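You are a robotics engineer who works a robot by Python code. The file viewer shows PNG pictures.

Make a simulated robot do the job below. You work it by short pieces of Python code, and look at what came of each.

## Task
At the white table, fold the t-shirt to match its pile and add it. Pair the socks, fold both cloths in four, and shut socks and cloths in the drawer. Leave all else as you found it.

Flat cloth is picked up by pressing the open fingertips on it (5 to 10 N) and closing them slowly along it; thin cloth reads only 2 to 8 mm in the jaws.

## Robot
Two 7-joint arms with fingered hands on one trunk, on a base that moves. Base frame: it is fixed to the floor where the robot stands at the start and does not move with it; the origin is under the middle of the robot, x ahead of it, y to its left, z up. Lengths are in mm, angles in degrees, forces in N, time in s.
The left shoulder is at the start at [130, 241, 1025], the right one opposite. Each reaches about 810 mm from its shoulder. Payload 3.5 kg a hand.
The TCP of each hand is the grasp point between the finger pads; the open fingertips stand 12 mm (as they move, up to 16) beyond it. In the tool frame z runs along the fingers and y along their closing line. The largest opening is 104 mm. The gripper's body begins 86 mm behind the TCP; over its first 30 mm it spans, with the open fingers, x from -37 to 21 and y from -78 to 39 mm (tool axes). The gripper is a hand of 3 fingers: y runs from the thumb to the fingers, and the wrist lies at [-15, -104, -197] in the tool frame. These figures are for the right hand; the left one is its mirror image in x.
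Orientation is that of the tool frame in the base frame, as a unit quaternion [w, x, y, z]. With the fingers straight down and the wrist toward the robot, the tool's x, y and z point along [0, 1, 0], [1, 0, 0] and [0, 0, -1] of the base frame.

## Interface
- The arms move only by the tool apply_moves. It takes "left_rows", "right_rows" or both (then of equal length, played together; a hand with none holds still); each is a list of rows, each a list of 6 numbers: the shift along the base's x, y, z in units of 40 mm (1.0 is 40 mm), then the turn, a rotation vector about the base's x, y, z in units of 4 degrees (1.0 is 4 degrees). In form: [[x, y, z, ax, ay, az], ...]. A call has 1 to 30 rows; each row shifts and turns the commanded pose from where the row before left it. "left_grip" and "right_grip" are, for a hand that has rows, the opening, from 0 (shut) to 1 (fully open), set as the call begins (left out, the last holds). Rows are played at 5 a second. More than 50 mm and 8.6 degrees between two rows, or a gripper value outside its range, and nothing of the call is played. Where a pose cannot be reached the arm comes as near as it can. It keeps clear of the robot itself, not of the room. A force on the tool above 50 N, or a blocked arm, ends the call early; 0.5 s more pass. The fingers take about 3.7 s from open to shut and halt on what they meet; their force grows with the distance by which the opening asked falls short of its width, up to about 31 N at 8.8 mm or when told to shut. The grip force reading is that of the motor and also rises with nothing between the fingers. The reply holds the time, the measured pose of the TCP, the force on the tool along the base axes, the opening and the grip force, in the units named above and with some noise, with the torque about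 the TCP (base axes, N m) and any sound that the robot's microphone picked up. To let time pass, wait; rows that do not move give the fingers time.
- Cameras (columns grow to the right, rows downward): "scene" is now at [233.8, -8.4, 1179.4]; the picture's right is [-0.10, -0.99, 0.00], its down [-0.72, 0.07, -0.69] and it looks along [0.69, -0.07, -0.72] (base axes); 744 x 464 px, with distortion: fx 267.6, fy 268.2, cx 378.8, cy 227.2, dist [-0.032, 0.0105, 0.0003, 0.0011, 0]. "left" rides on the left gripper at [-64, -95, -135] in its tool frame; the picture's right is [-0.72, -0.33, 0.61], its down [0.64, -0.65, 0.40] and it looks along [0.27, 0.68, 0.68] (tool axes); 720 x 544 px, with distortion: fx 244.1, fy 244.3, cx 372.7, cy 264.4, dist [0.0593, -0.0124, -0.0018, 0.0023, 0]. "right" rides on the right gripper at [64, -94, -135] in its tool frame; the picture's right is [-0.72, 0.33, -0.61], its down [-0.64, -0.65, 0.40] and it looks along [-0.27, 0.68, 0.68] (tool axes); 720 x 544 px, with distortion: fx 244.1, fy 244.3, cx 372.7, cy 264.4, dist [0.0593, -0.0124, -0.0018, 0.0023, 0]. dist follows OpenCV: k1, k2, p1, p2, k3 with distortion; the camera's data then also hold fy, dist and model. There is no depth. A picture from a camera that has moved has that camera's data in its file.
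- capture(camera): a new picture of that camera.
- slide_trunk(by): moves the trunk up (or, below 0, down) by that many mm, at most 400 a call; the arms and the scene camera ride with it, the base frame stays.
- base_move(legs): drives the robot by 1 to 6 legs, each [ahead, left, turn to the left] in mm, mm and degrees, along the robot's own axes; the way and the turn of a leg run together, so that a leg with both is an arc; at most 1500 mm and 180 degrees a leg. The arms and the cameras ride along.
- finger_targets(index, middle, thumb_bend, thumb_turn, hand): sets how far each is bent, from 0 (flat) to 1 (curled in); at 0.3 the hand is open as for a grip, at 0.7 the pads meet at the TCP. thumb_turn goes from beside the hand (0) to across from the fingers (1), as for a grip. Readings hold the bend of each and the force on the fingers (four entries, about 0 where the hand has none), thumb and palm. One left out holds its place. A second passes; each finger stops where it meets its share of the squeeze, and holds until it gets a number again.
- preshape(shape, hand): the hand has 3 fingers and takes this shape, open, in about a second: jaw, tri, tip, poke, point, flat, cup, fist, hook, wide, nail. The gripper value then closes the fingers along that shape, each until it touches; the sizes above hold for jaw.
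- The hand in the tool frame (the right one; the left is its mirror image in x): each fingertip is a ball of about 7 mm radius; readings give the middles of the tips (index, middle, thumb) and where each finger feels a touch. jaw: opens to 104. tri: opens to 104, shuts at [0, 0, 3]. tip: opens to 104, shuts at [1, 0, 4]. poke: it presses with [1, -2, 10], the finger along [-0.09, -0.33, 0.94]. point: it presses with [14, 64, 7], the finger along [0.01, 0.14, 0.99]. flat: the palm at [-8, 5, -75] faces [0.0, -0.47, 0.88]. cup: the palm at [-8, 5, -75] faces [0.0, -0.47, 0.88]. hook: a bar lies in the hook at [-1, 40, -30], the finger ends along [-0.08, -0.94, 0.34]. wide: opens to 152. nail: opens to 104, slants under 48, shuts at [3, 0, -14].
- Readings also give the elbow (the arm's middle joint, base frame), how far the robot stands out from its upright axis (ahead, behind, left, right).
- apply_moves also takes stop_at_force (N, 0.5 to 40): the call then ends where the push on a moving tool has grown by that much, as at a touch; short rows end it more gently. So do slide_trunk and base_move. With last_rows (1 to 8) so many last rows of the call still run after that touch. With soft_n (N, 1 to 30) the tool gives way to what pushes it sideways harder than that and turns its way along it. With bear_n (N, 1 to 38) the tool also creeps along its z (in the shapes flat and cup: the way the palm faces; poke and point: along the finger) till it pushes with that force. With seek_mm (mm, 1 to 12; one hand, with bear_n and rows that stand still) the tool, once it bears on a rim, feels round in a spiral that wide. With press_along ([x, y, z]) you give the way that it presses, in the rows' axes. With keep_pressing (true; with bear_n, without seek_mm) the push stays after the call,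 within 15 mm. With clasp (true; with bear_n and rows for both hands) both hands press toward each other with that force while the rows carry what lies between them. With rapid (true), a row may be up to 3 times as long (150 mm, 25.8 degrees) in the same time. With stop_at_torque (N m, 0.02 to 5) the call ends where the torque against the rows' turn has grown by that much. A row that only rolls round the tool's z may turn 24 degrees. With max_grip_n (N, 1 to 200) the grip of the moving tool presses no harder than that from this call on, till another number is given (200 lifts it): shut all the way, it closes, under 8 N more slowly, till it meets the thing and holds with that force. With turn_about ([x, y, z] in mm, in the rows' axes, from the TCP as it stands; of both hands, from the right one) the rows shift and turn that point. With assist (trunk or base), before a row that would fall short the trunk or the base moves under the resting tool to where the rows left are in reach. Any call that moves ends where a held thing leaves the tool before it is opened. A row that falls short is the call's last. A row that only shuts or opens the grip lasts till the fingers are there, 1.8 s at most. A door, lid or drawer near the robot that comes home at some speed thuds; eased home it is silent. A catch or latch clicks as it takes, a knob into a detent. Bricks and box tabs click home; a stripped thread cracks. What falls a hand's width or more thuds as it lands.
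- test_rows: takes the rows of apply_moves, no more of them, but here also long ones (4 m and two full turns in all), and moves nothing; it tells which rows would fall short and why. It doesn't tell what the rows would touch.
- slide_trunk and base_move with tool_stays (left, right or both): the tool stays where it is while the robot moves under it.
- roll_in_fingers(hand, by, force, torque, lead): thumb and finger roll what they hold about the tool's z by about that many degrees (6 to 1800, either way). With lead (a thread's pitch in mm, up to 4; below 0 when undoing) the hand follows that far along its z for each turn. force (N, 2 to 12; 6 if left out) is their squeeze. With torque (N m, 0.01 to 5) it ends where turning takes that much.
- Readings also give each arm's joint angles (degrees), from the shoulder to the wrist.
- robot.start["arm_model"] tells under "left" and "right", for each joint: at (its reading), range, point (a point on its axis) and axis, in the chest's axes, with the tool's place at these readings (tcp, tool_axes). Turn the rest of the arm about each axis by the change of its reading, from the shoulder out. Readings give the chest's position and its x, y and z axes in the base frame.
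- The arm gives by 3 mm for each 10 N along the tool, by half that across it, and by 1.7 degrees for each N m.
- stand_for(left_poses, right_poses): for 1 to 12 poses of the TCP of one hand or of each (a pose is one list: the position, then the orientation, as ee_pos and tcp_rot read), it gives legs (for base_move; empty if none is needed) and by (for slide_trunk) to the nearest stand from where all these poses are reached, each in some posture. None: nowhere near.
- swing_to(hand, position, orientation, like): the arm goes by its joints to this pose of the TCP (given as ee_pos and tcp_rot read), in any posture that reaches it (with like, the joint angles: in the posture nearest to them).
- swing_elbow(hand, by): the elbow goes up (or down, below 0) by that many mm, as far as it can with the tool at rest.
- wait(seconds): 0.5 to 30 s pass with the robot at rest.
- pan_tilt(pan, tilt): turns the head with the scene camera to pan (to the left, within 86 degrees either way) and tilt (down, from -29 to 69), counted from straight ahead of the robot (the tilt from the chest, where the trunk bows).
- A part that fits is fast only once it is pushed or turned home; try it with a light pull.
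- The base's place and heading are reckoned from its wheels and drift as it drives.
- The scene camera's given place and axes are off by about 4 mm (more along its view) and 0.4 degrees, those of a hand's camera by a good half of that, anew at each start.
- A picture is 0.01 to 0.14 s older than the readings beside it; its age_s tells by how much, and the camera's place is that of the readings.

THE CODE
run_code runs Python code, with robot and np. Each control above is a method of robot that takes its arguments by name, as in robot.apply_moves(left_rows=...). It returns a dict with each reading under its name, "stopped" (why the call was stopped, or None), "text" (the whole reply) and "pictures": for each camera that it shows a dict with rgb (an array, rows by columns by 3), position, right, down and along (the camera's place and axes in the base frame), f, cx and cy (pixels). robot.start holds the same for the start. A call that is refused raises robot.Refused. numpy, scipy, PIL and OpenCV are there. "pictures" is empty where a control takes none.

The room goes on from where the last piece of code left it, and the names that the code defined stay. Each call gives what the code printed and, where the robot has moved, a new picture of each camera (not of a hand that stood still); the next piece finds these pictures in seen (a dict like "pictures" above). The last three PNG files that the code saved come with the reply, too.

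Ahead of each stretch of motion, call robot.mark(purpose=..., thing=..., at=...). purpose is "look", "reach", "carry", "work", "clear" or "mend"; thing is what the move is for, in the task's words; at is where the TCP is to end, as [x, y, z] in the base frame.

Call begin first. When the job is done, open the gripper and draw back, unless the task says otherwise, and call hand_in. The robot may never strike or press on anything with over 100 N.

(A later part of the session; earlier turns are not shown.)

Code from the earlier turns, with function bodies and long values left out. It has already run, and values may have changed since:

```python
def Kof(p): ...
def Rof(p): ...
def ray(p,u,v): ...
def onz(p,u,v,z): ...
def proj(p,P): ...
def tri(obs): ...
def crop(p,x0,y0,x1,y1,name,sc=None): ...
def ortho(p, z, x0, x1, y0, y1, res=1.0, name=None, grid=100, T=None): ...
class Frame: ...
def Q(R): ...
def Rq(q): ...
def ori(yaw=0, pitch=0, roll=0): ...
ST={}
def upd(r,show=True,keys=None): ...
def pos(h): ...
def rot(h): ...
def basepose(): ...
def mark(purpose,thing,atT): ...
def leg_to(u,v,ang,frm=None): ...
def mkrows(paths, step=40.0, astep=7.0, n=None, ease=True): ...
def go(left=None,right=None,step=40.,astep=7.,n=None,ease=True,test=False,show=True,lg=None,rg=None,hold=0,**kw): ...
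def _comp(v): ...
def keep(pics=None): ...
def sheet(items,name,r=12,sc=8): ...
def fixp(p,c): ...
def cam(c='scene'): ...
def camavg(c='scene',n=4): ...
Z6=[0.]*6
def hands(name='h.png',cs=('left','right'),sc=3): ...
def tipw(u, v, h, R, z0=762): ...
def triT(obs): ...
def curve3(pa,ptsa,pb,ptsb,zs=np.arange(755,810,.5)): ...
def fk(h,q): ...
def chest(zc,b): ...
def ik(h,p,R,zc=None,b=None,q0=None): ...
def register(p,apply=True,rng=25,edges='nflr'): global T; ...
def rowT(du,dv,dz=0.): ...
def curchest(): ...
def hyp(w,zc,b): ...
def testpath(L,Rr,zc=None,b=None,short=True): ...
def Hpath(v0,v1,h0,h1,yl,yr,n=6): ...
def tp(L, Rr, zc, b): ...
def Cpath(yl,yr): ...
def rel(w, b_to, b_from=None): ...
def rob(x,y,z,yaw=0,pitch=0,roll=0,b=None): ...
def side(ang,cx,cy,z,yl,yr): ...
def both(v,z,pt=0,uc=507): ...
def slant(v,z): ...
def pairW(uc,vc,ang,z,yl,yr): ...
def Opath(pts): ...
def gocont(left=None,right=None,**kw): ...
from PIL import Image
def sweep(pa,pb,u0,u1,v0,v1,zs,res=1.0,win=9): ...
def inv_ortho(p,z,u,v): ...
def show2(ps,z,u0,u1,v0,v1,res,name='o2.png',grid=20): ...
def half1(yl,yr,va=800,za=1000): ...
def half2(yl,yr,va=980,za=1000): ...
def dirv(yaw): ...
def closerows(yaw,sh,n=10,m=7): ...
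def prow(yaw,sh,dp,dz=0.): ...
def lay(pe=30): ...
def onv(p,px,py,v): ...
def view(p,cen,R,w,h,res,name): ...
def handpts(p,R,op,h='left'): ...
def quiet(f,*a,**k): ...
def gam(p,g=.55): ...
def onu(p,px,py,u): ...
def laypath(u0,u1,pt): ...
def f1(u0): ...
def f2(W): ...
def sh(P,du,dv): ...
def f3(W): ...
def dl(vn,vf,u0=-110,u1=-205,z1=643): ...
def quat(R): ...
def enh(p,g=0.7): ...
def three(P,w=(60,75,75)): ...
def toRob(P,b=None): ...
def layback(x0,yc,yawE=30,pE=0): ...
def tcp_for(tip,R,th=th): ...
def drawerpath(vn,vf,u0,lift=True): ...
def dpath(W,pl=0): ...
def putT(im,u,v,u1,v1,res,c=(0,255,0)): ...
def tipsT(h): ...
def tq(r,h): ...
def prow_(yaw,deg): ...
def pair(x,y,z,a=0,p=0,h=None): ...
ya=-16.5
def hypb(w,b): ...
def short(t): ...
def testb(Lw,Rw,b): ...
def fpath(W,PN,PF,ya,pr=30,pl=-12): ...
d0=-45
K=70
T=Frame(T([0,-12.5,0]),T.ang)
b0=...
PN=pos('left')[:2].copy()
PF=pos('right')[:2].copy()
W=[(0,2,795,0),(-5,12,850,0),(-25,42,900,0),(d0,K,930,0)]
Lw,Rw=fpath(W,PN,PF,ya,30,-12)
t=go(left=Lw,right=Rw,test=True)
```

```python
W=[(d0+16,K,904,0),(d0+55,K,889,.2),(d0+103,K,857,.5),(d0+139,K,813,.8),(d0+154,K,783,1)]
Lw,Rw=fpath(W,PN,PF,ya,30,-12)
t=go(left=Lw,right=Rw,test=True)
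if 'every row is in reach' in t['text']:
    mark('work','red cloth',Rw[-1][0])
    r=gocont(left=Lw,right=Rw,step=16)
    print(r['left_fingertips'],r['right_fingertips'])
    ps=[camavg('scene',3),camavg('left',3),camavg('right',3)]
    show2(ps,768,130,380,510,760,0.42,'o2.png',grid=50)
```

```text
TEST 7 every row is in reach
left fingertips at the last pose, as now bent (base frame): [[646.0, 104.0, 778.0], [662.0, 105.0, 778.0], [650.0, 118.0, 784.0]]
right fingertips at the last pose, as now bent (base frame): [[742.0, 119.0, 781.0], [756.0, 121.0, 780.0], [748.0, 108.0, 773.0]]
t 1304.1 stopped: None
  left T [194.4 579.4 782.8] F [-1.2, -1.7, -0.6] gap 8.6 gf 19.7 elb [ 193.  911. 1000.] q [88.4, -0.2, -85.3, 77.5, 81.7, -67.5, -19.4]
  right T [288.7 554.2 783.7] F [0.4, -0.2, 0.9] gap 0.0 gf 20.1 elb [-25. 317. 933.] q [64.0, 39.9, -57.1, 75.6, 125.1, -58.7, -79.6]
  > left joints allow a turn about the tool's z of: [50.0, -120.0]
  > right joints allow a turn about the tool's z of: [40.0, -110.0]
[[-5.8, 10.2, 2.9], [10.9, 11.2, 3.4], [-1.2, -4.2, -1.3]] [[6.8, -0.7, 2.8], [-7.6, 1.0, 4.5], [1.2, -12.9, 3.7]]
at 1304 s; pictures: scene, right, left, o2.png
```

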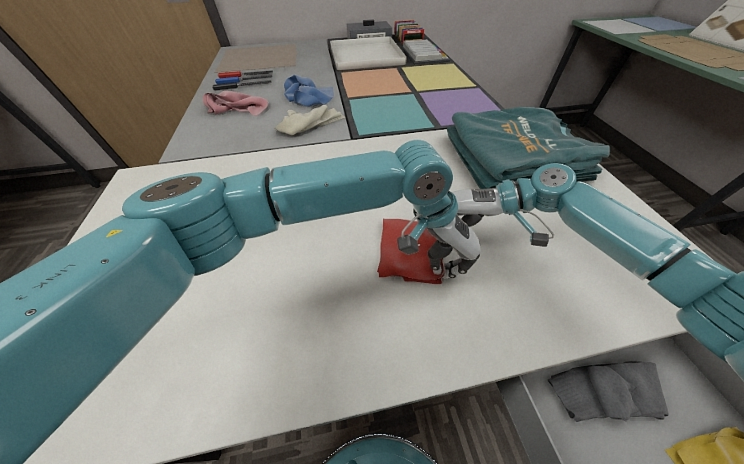

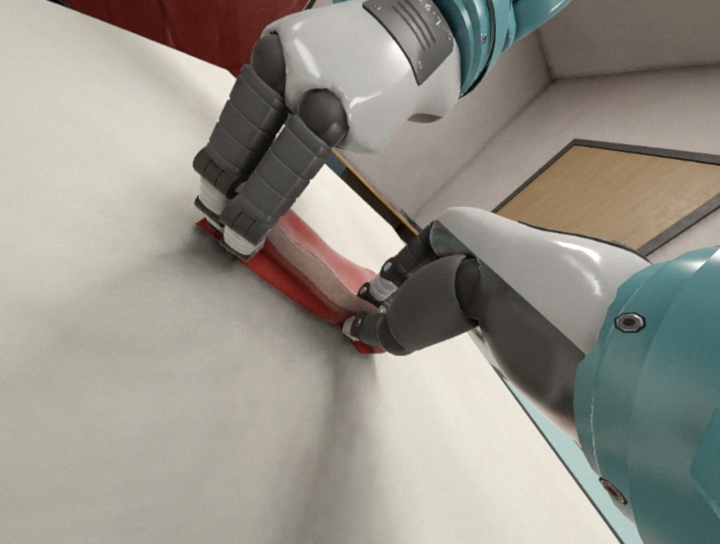

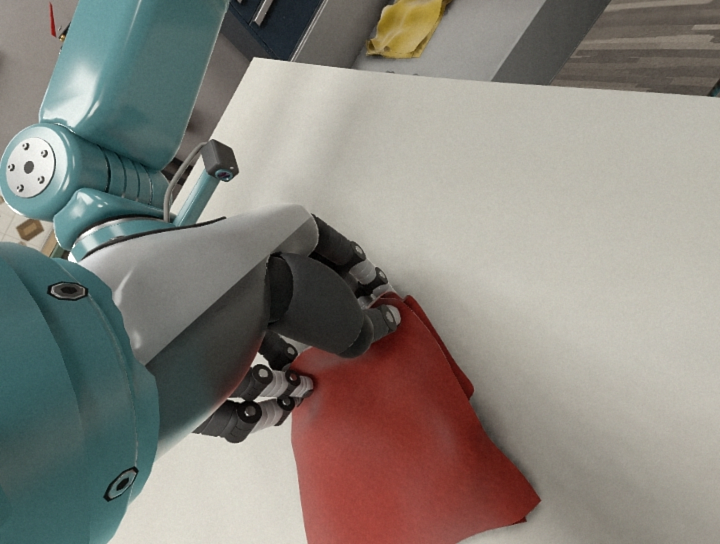

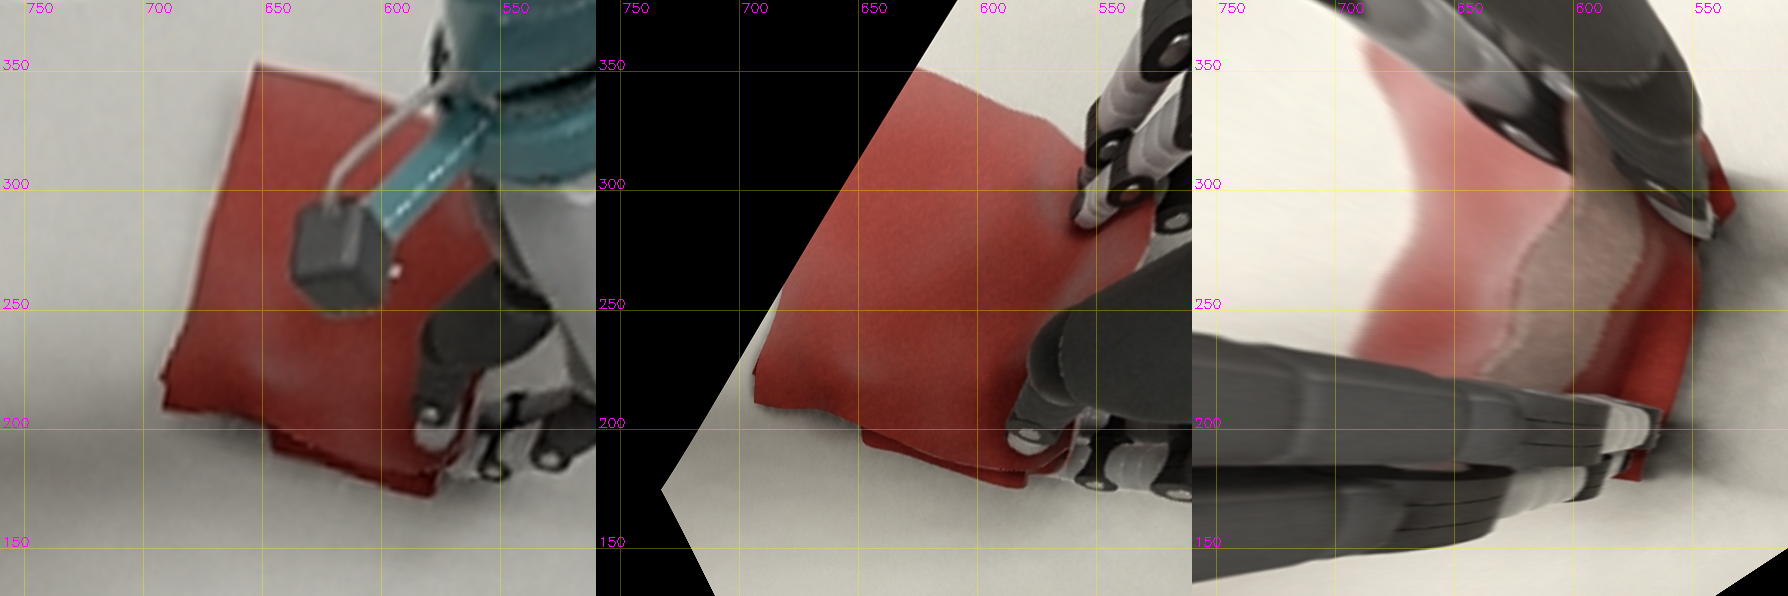

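```python
ps=[camavg('scene',10),camavg('left',6),camavg('right',3)]
crop(enh(ps[1],0.55),380,280,560,544,'l.png')
crop(enh(ps[0],0.6),365,235,455,295,'s.png')
crop(enh(ps[1],0.5),440,360,560,544,'l2.png')
```

```text
at 1304 s; pictures: l.png, s.png, l2.png
```

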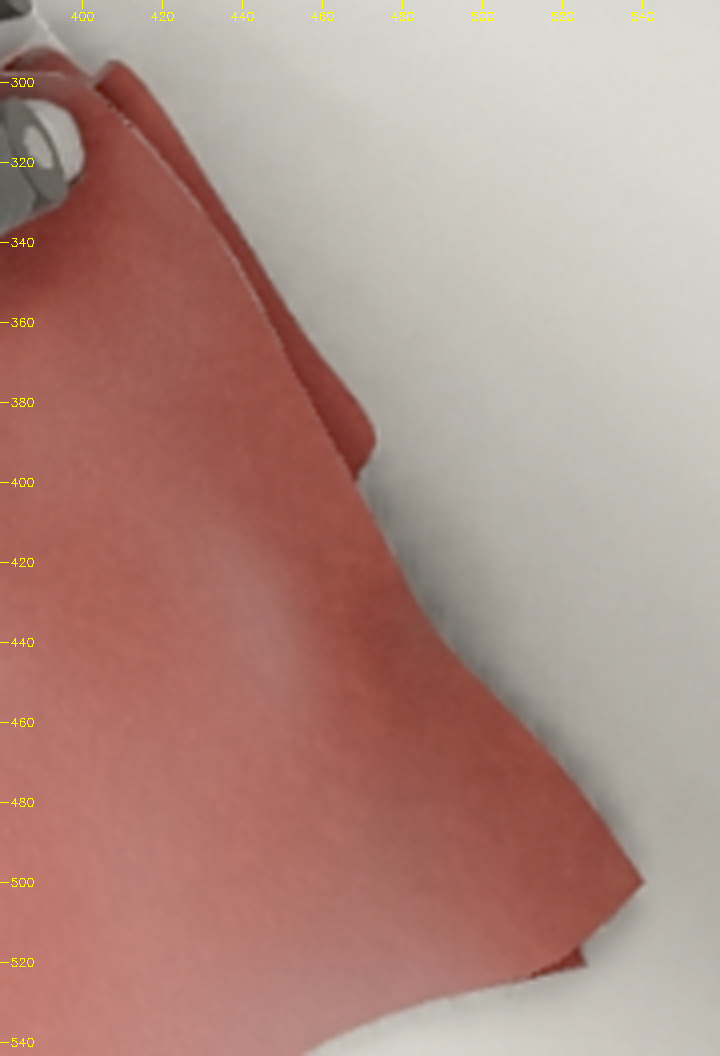

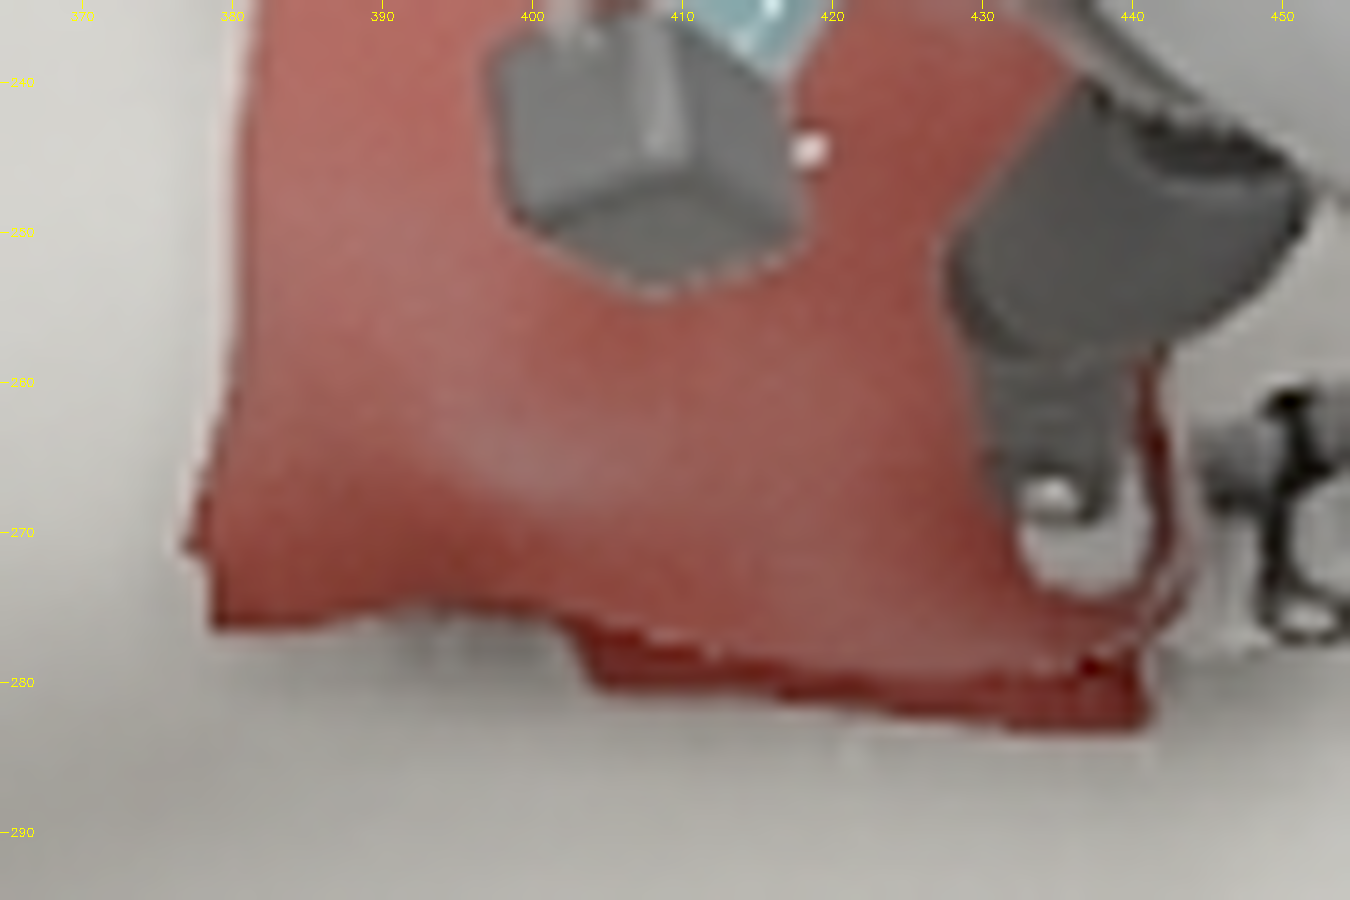

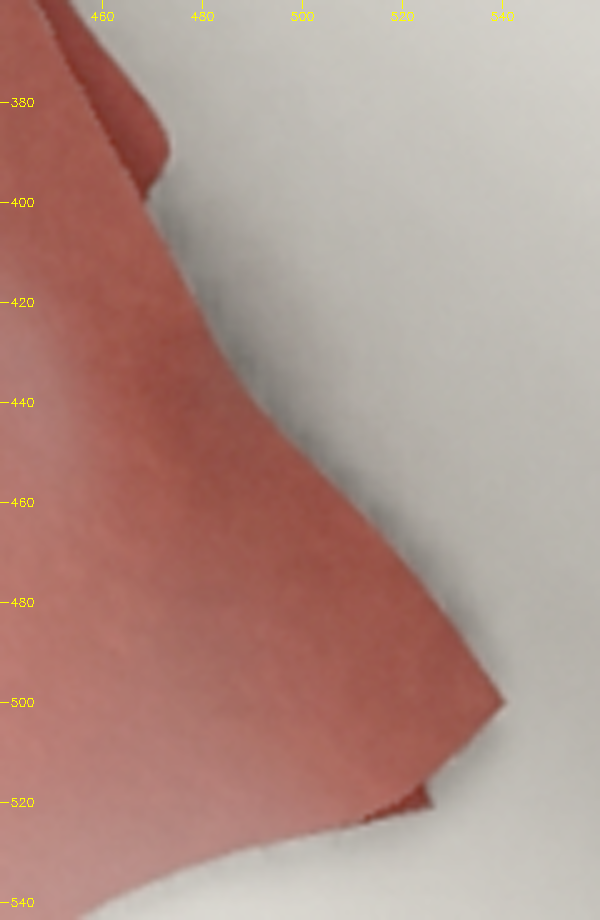

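```python
dE=d0+154
def fpath2(W,PN,PF,ya):
    e2=np.array([np.cos(np.radians(ya)),np.sin(np.radians(ya))]); e1=np.array([-e2[1],e2[0]])
    return [(np.r_[PN-e1*d-e2*k,z],ori(ya-90,pl_)) for d,k,z,pl_,pr_ in W],[(np.r_[PF-e1*d-e2*k,z],ori(ya+90,pr_)) for d,k,z,pl_,pr_ in W]
Wup=[(dE-4,K,815,-9,22),(dE-6,K,870,-4,10),(dE+6,K,925,0,0)]
for pr_ in(-20,-12,-5):
    Wdn=[(dE+6-d,K+5*s,z,26*s,pr_*s) for d,z,s in((16,901,0),(45,885,.1),(75,875,.25),(120,845,.55),(152,808,.85),(166,783,1))]
    Lw,Rw=fpath2(Wup+Wdn+[(dE+6-205,K+5,783,26,pr_)],PN,PF,ya)
    t=go(left=Lw,right=Rw,test=True)
    if 'every row is in reach' in t['text']: break
if 'every row is in reach' in t['text']:
    mark('mend','red cloth',Rw[2][0])
    r=gocont(left=Lw[:3],right=Rw[:3],step=18)
    print(r['left_fingertips'],r['right_fingertips'])
    ps=[camavg('scene',3),camavg('left',3),camavg('right',3)]
    three((pos('left')+pos('right'))/2-[0,0,70],(70,130,130))
```

```text
TEST 14 every row is in reach
left fingertips at the last pose, as now bent (base frame): [[639.0, 303.0, 786.0], [656.0, 303.0, 785.0], [643.0, 318.0, 782.0]]
right fingertips at the last pose, as now bent (base frame): [[733.0, 315.0, 780.0], [747.0, 316.0, 778.0], [740.0, 303.0, 783.0]]
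t 1306.7 stopped: None
  left T [194.4 575.1 925.1] F [-0.7, -1.6, -1.5] gap 8.6 gf 20.1 elb [ 210.  940. 1054.] q [97.5, 5.6, -73.6, 85.9, 92.3, -69.8, -16.5]
  right T [287.1 548.3 924.4] F [2.4, -0.6, -1.5] gap 0.0 gf 19.7 elb [  31.  316. 1055.] q [96.0, 37.9, -69.7, 85.6, 105.7, -75.5, -39.5]
  > left joints allow a turn about the tool's z of: [60.0, -140.0]
  > right joints allow a turn about the tool's z of: [80.0, -70.0]
[[-5.8, 10.2, 2.9], [10.9, 11.2, 3.4], [-1.2, -4.2, -1.3]] [[6.8, -0.7, 2.8], [-7.6, 1.0, 4.5], [1.2, -12.9, 3.7]]
at 1307 s; pictures: scene, right, left, l.png, r.png, s.png
```

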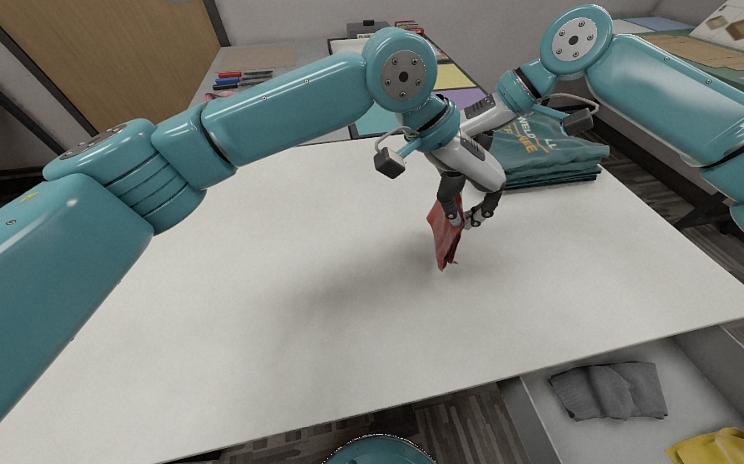

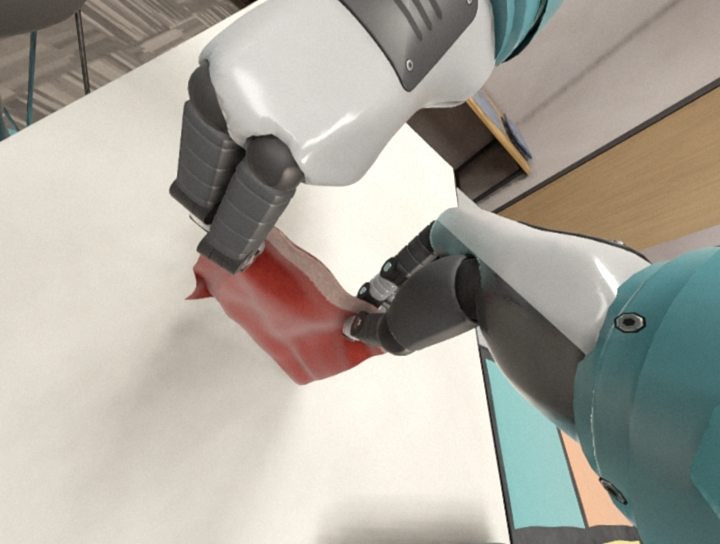

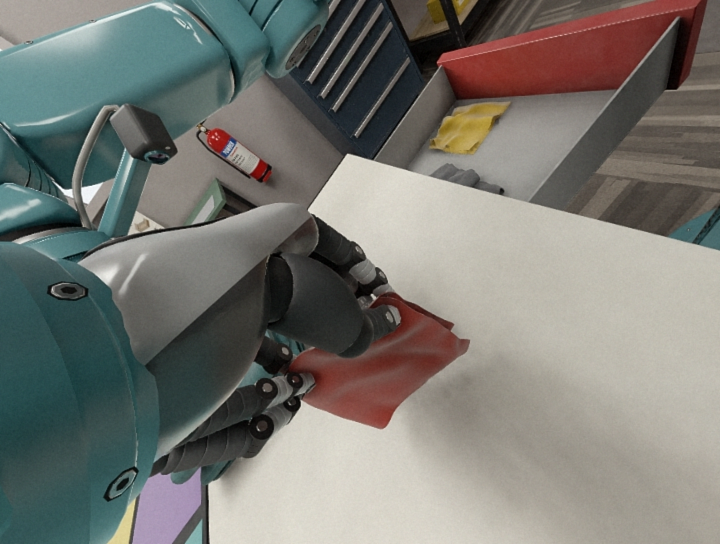

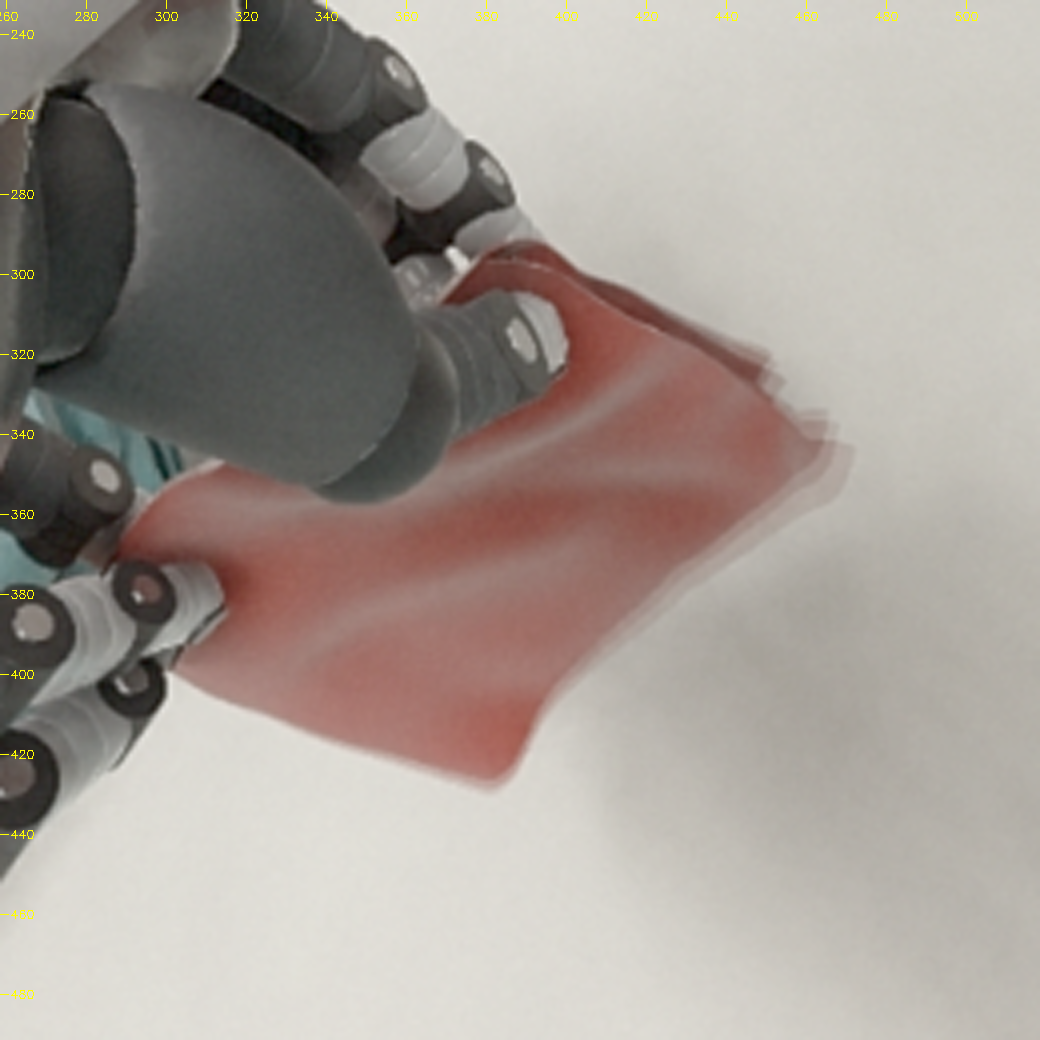

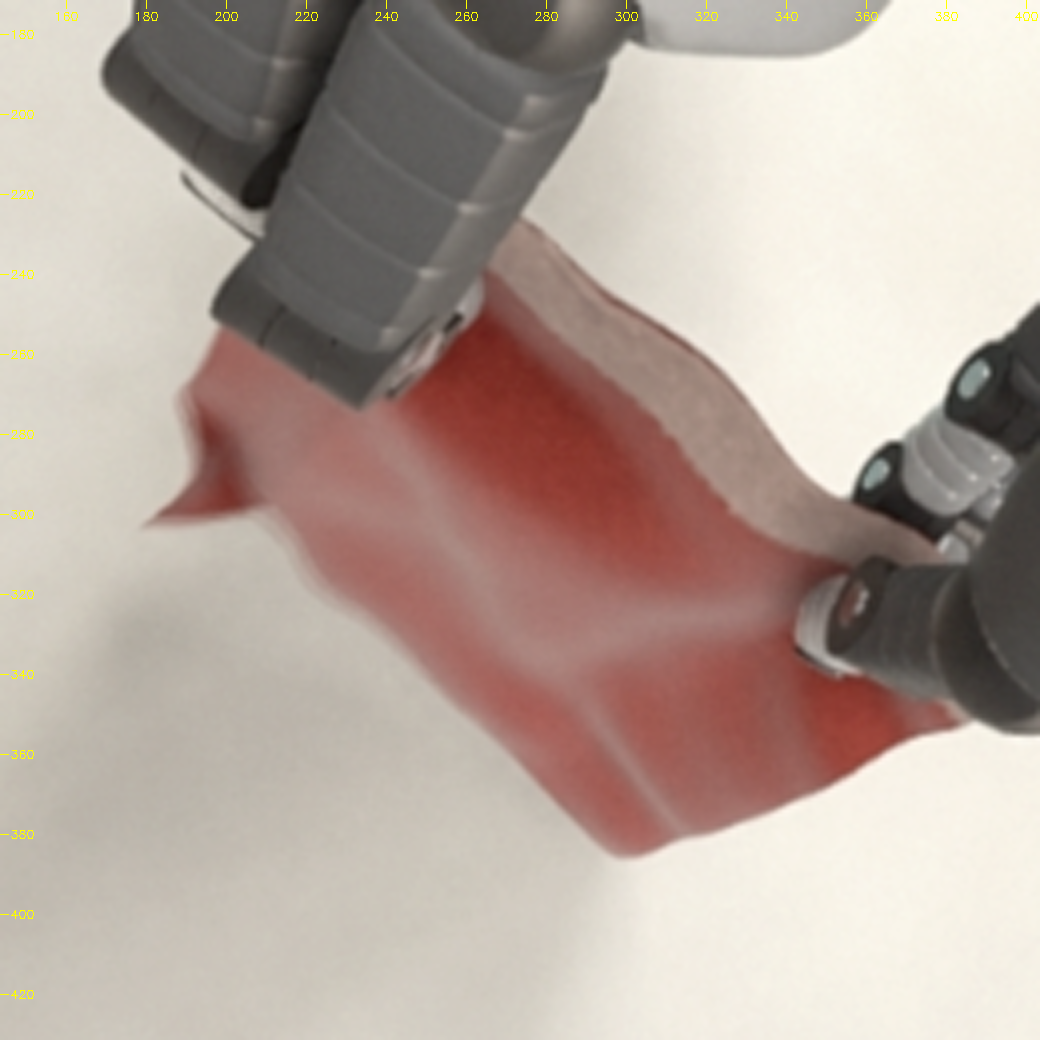

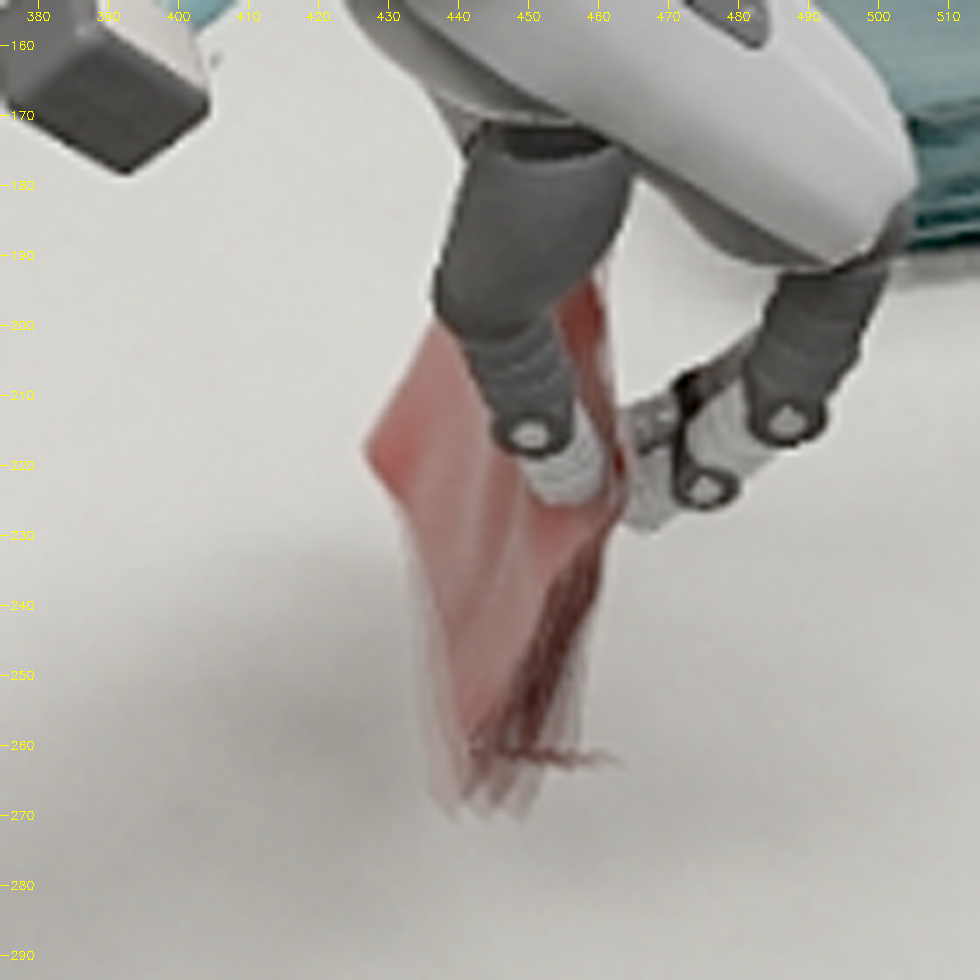

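```python
pr_=-16
Wdn=[(dE+6-d,K+10*s,z,26*s,pr_*s) for d,z,s in((14,903,0),(40,886,.08),(70,877,.18),(100,867,.32),(145,835,.62),(172,803,.88),(184,783,1))]
Lw,Rw=fpath2(Wdn+[(dE+6-222,K+10,783,26,pr_)],PN,PF,ya)
t=go(left=Lw,right=Rw,test=True)
if 'every row is in reach' in t['text']:
    mark('work','red cloth',Rw[-2][0])
    r=gocont(left=Lw[:-1],right=Rw[:-1],step=15)
    print(r['left_fingertips'],r['right_fingertips'])
    ps=[camavg('scene',5),camavg('left',3),camavg('right',3)]
    show2(ps,768,150,400,550,800,0.42,'o2.png',grid=50)
```

```text
TEST 9 every row is in reach
left fingertips at the last pose, as now bent (base frame): [[633.0, 319.0, 785.0], [650.0, 319.0, 785.0], [637.0, 334.0, 782.0]]
right fingertips at the last pose, as now bent (base frame): [[728.0, 332.0, 781.0], [742.0, 333.0, 779.0], [734.0, 320.0, 783.0]]
t 1314.8 stopped: None
  left T [236.1 752.9 783.1] F [-1.1, -1.7, -1.6] gap 8.6 gf 20.1 elb [ 130. 1144.  923.] q [59.6, 42.3, -59.2, 97.1, 113.9, -54.9, -67.6]
  right T [328.7 727.4 783.4] F [3.0, -0.6, -0.6] gap 0.0 gf 19.8 elb [ 112.  505. 1023.] q [92.8, -1.5, -86.1, 54.7, 89.2, -68.7, -31.7]
  > left joints allow a turn about the tool's z of: [110.0, -30.0]
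  > right joints allow a turn about the tool's z of: [90.0, -20.0]
[[-5.8, 10.2, 2.9], [10.9, 11.2, 3.4], [-1.2, -4.2, -1.3]] [[6.8, -0.7, 2.8], [-7.6, 1.0, 4.5], [1.2, -12.9, 3.7]]
at 1315 s; pictures: scene, right, left, o2.png
```

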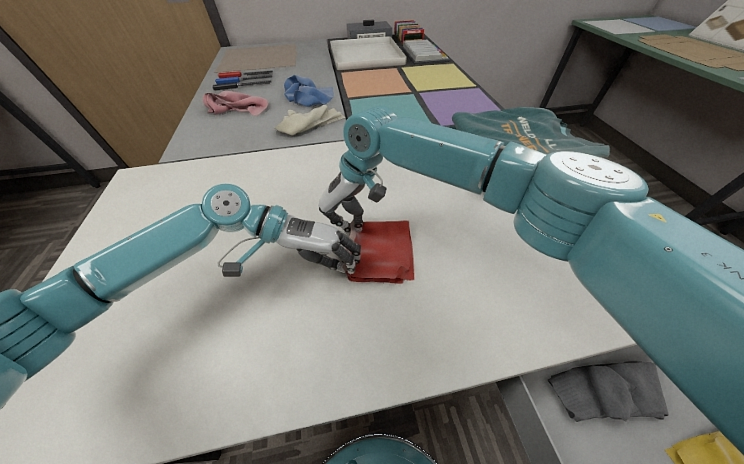

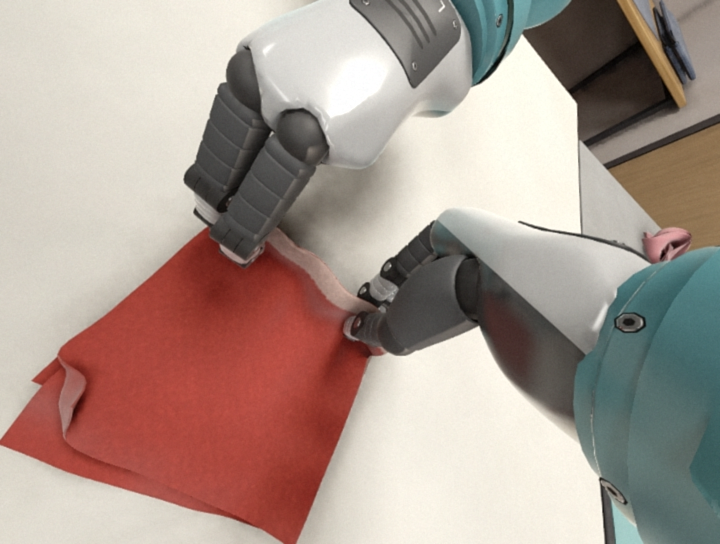

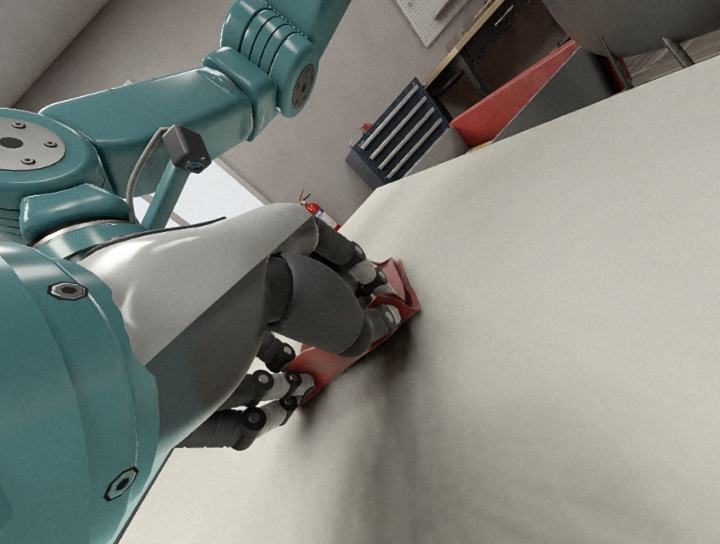

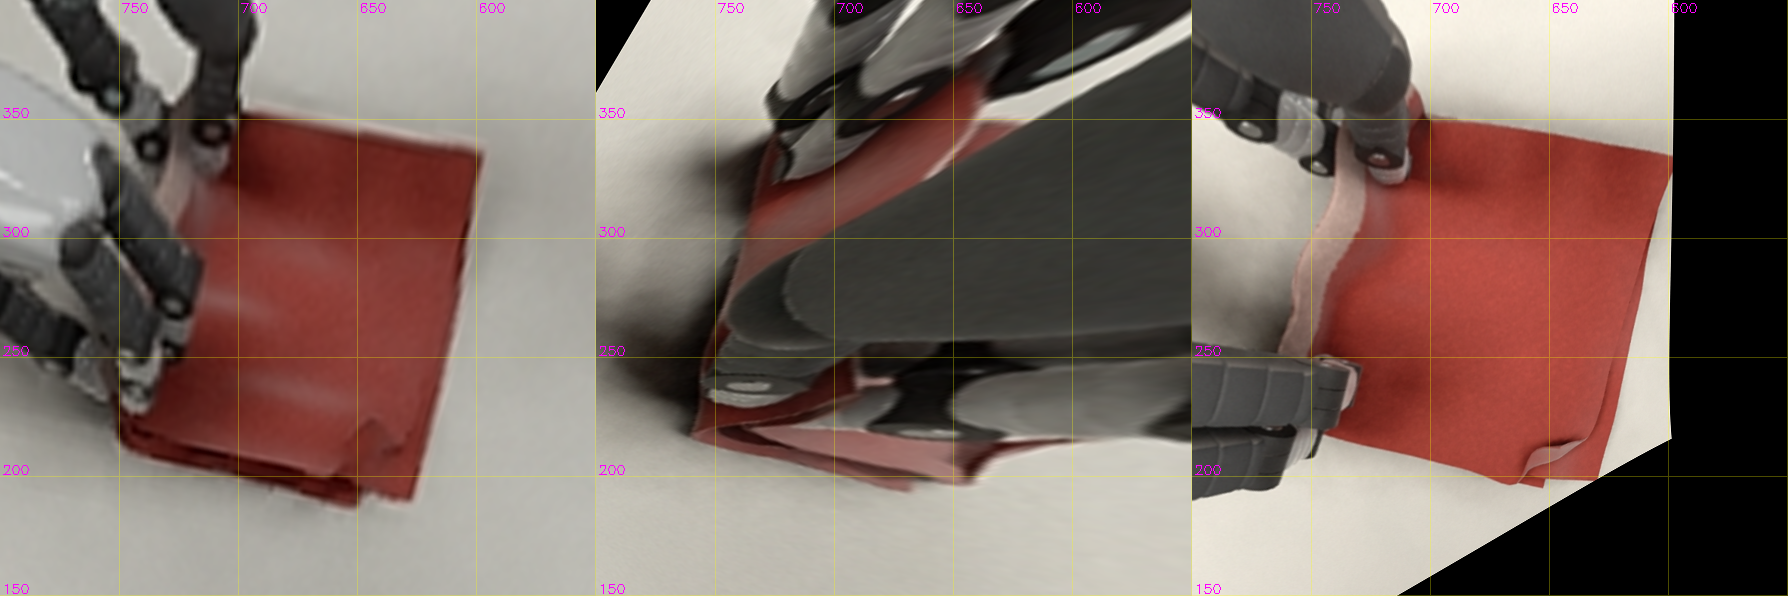

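```python
dL=dE+6-184
mark('clear','red cloth',fpath2([(dL-48,K+10,805,0,0)],PN,PF,ya)[1][0][0])
Lw,Rw=fpath2([(dL,K+10,783,20,-12),(dL-3,K+10,781,8,-4)],PN,PF,ya)
r=go(left=Lw,right=Rw,n=4,lg=0.2,rg=0.2,show=False); print(r['stopped'],r['left_force'],r['right_force'])
if r['stopped']: r=go(left=Lw[-1:],right=Rw[-1:],n=3,lg=0.2,rg=0.2,show=False)
Lw,Rw=fpath2([(dL-18,K+10,779,3,-2),(dL-40,K+10,780,0,0),(dL-48,K+10,803,0,0)],PN,PF,ya)
r=gocont(left=Lw,right=Rw,step=10)
ps=[camavg('scene',6),camavg('left',3),camavg('right',3)]
show2(ps,768,150,400,560,810,0.42,'o2.png',grid=50)
```

```text
None [-1.4, -1.7, -2.0] [2.7, -0.5, -1.0]
t 1318.1 stopped: None
  left T [249.5 798.9 803. ] F [-1.1, -1.5, -1.7] gap 20.9 gf 0.1 elb [ 163. 1141.  984.] q [77.5, 43.9, -70.0, 103.9, 96.4, -67.0, -42.9]
  right T [342.9 773.4 802.6] F [2.6, -0.9, -1.6] gap 21.2 gf 0.1 elb [ 108.  494. 1008.] q [89.2, 0.6, -80.1, 58.1, 92.1, -58.1, -34.8]
  > left joints allow a turn about the tool's z of: [80.0, -180.0]
  > right joints allow a turn about the tool's z of: [80.0, -20.0]
at 1318 s; pictures: scene, right, left, o2.png
```

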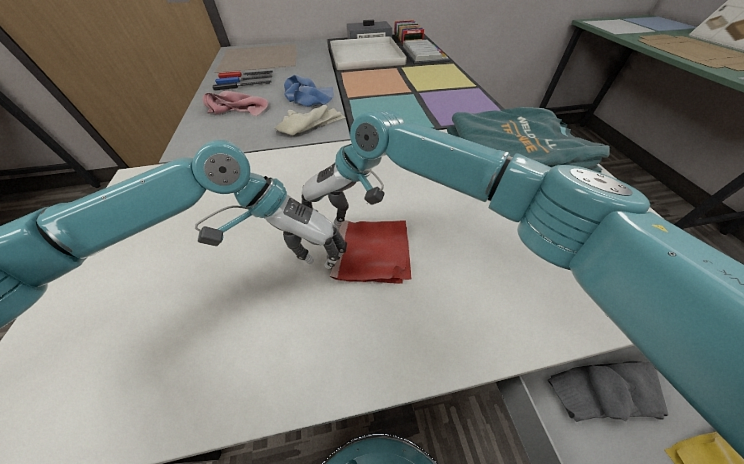

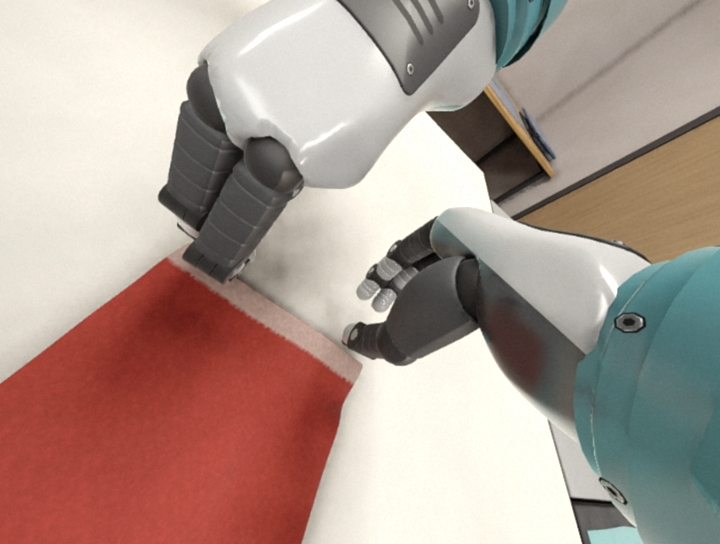

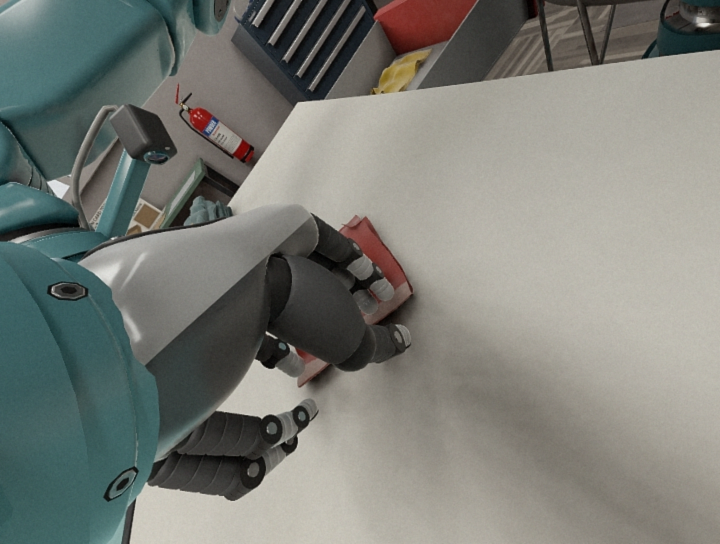

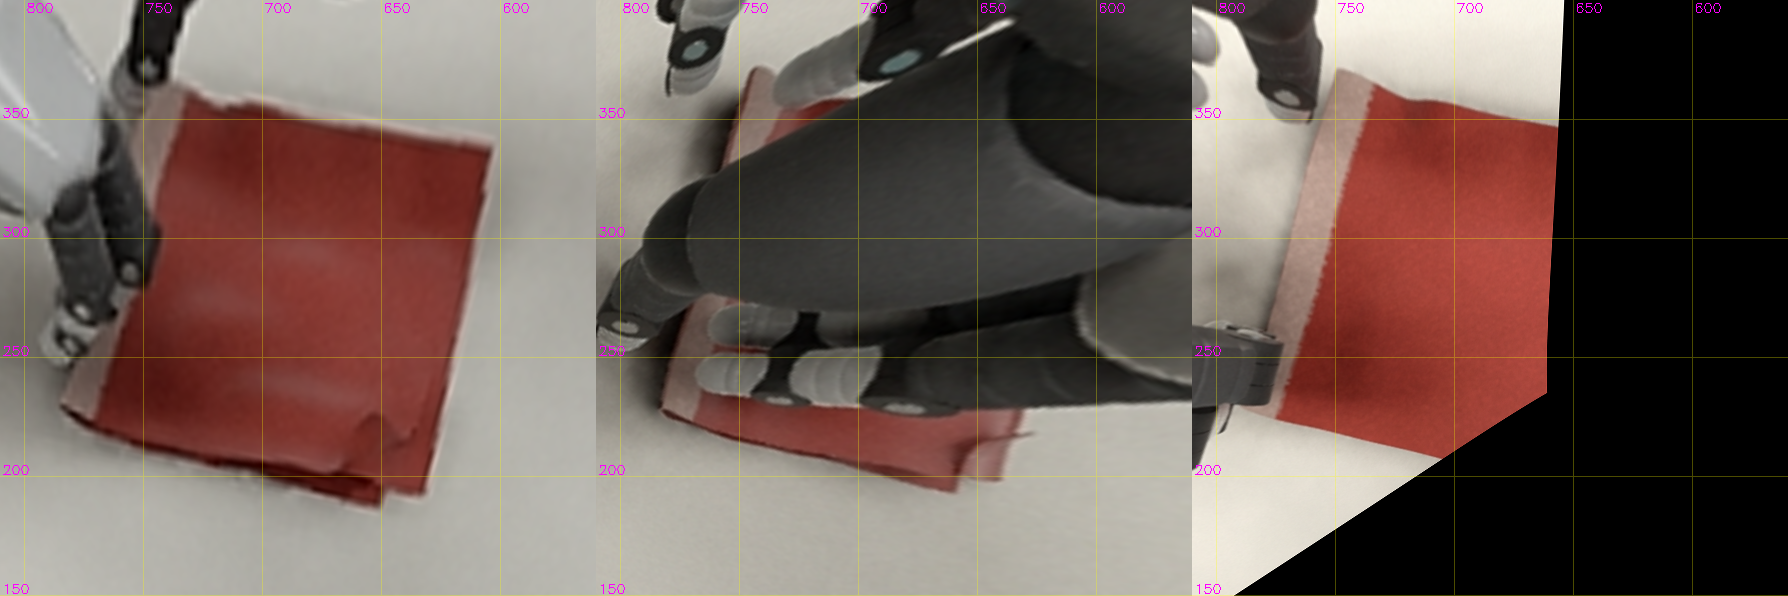

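```python
ya=-14.0
PN=np.array([239.,741.5]); PF=np.array([334.,717.5])
Lw=[((244,770,806),ori(ya-90)),((PN[0],PN[1],798),ori(ya-90,0.3)),((PN[0],PN[1],784),ori(ya-90,0.3))]
Rw=[((338,745,806),ori(ya+90)),((PF[0],PF[1],798),ori(ya+90,0.15)),((PF[0],PF[1],784),ori(ya+90,0.15))]
t=go(left=Lw,right=Rw,test=True)
if 'every row is in reach' in t['text']:
    mark('reach','red cloth',Rw[-1][0])
    r=go(left=Lw,right=Rw,step=14,lg=0.45,rg=0.45,show=False)
    r=robot.apply_moves(left_rows=[Z6]*5,right_rows=[Z6]*5,bear_n=8); upd(r)
    print(r['left_fingertips'],r['right_fingertips'])
    ps=[camavg('scene',3),camavg('left',3),camavg('right',3)]
    ims=[]
    for p in ps:
        im=ortho(p,767,160,400,580,820,0.42,T=T,grid=50)
        for h in('left','right'):
            for w in tipsT(h): putT(im,w[0],w[1],400,820,0.42)
        ims.append(im)
    Image.fromarray(np.hstack(ims)).save('o2.png')
```

```text
TEST 3 every row is in reach
left fingertips at the last pose, as now bent (base frame): [[640.0, 264.0, 780.0], [657.0, 266.0, 780.0], [644.0, 301.0, 781.0]]
right fingertips at the last pose, as now bent (base frame): [[736.0, 305.0, 780.0], [753.0, 306.0, 780.0], [744.0, 270.0, 781.0]]
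t 1321.7 stopped: None
  left T [238.5 740.7 773.3] F [-0.8, -0.4, 7.4] gap 45.7 gf 0.1 elb [ 174. 1100.  961.] q [75.0, 35.2, -72.7, 101.0, 87.7, -61.8, -35.7]
  right T [334.6 719.  773.4] F [2.1, -1.2, 9.9] gap 47.2 gf 0.0 elb [ 94. 454. 985.] q [84.5, 8.3, -77.6, 61.9, 93.2, -59.5, -43.6]
  > left_mean force: [-1.29, -1.01, 3.24]
  > right_mean force: [2.68, -0.94, 3.49]
  > left joints allow a turn about the tool's z of: [80.0, -110.0]
  > right joints allow a turn about the tool's z of: [80.0, -30.0]
[[-5.4, 29.1, 4.3], [11.2, 30.3, 3.8], [0.1, -31.0, 2.5]] [[6.2, 30.3, 3.6], [-10.8, 30.2, 3.1], [0.4, -31.5, 3.2]]
at 1322 s; pictures: scene, right, left, o2.png
```

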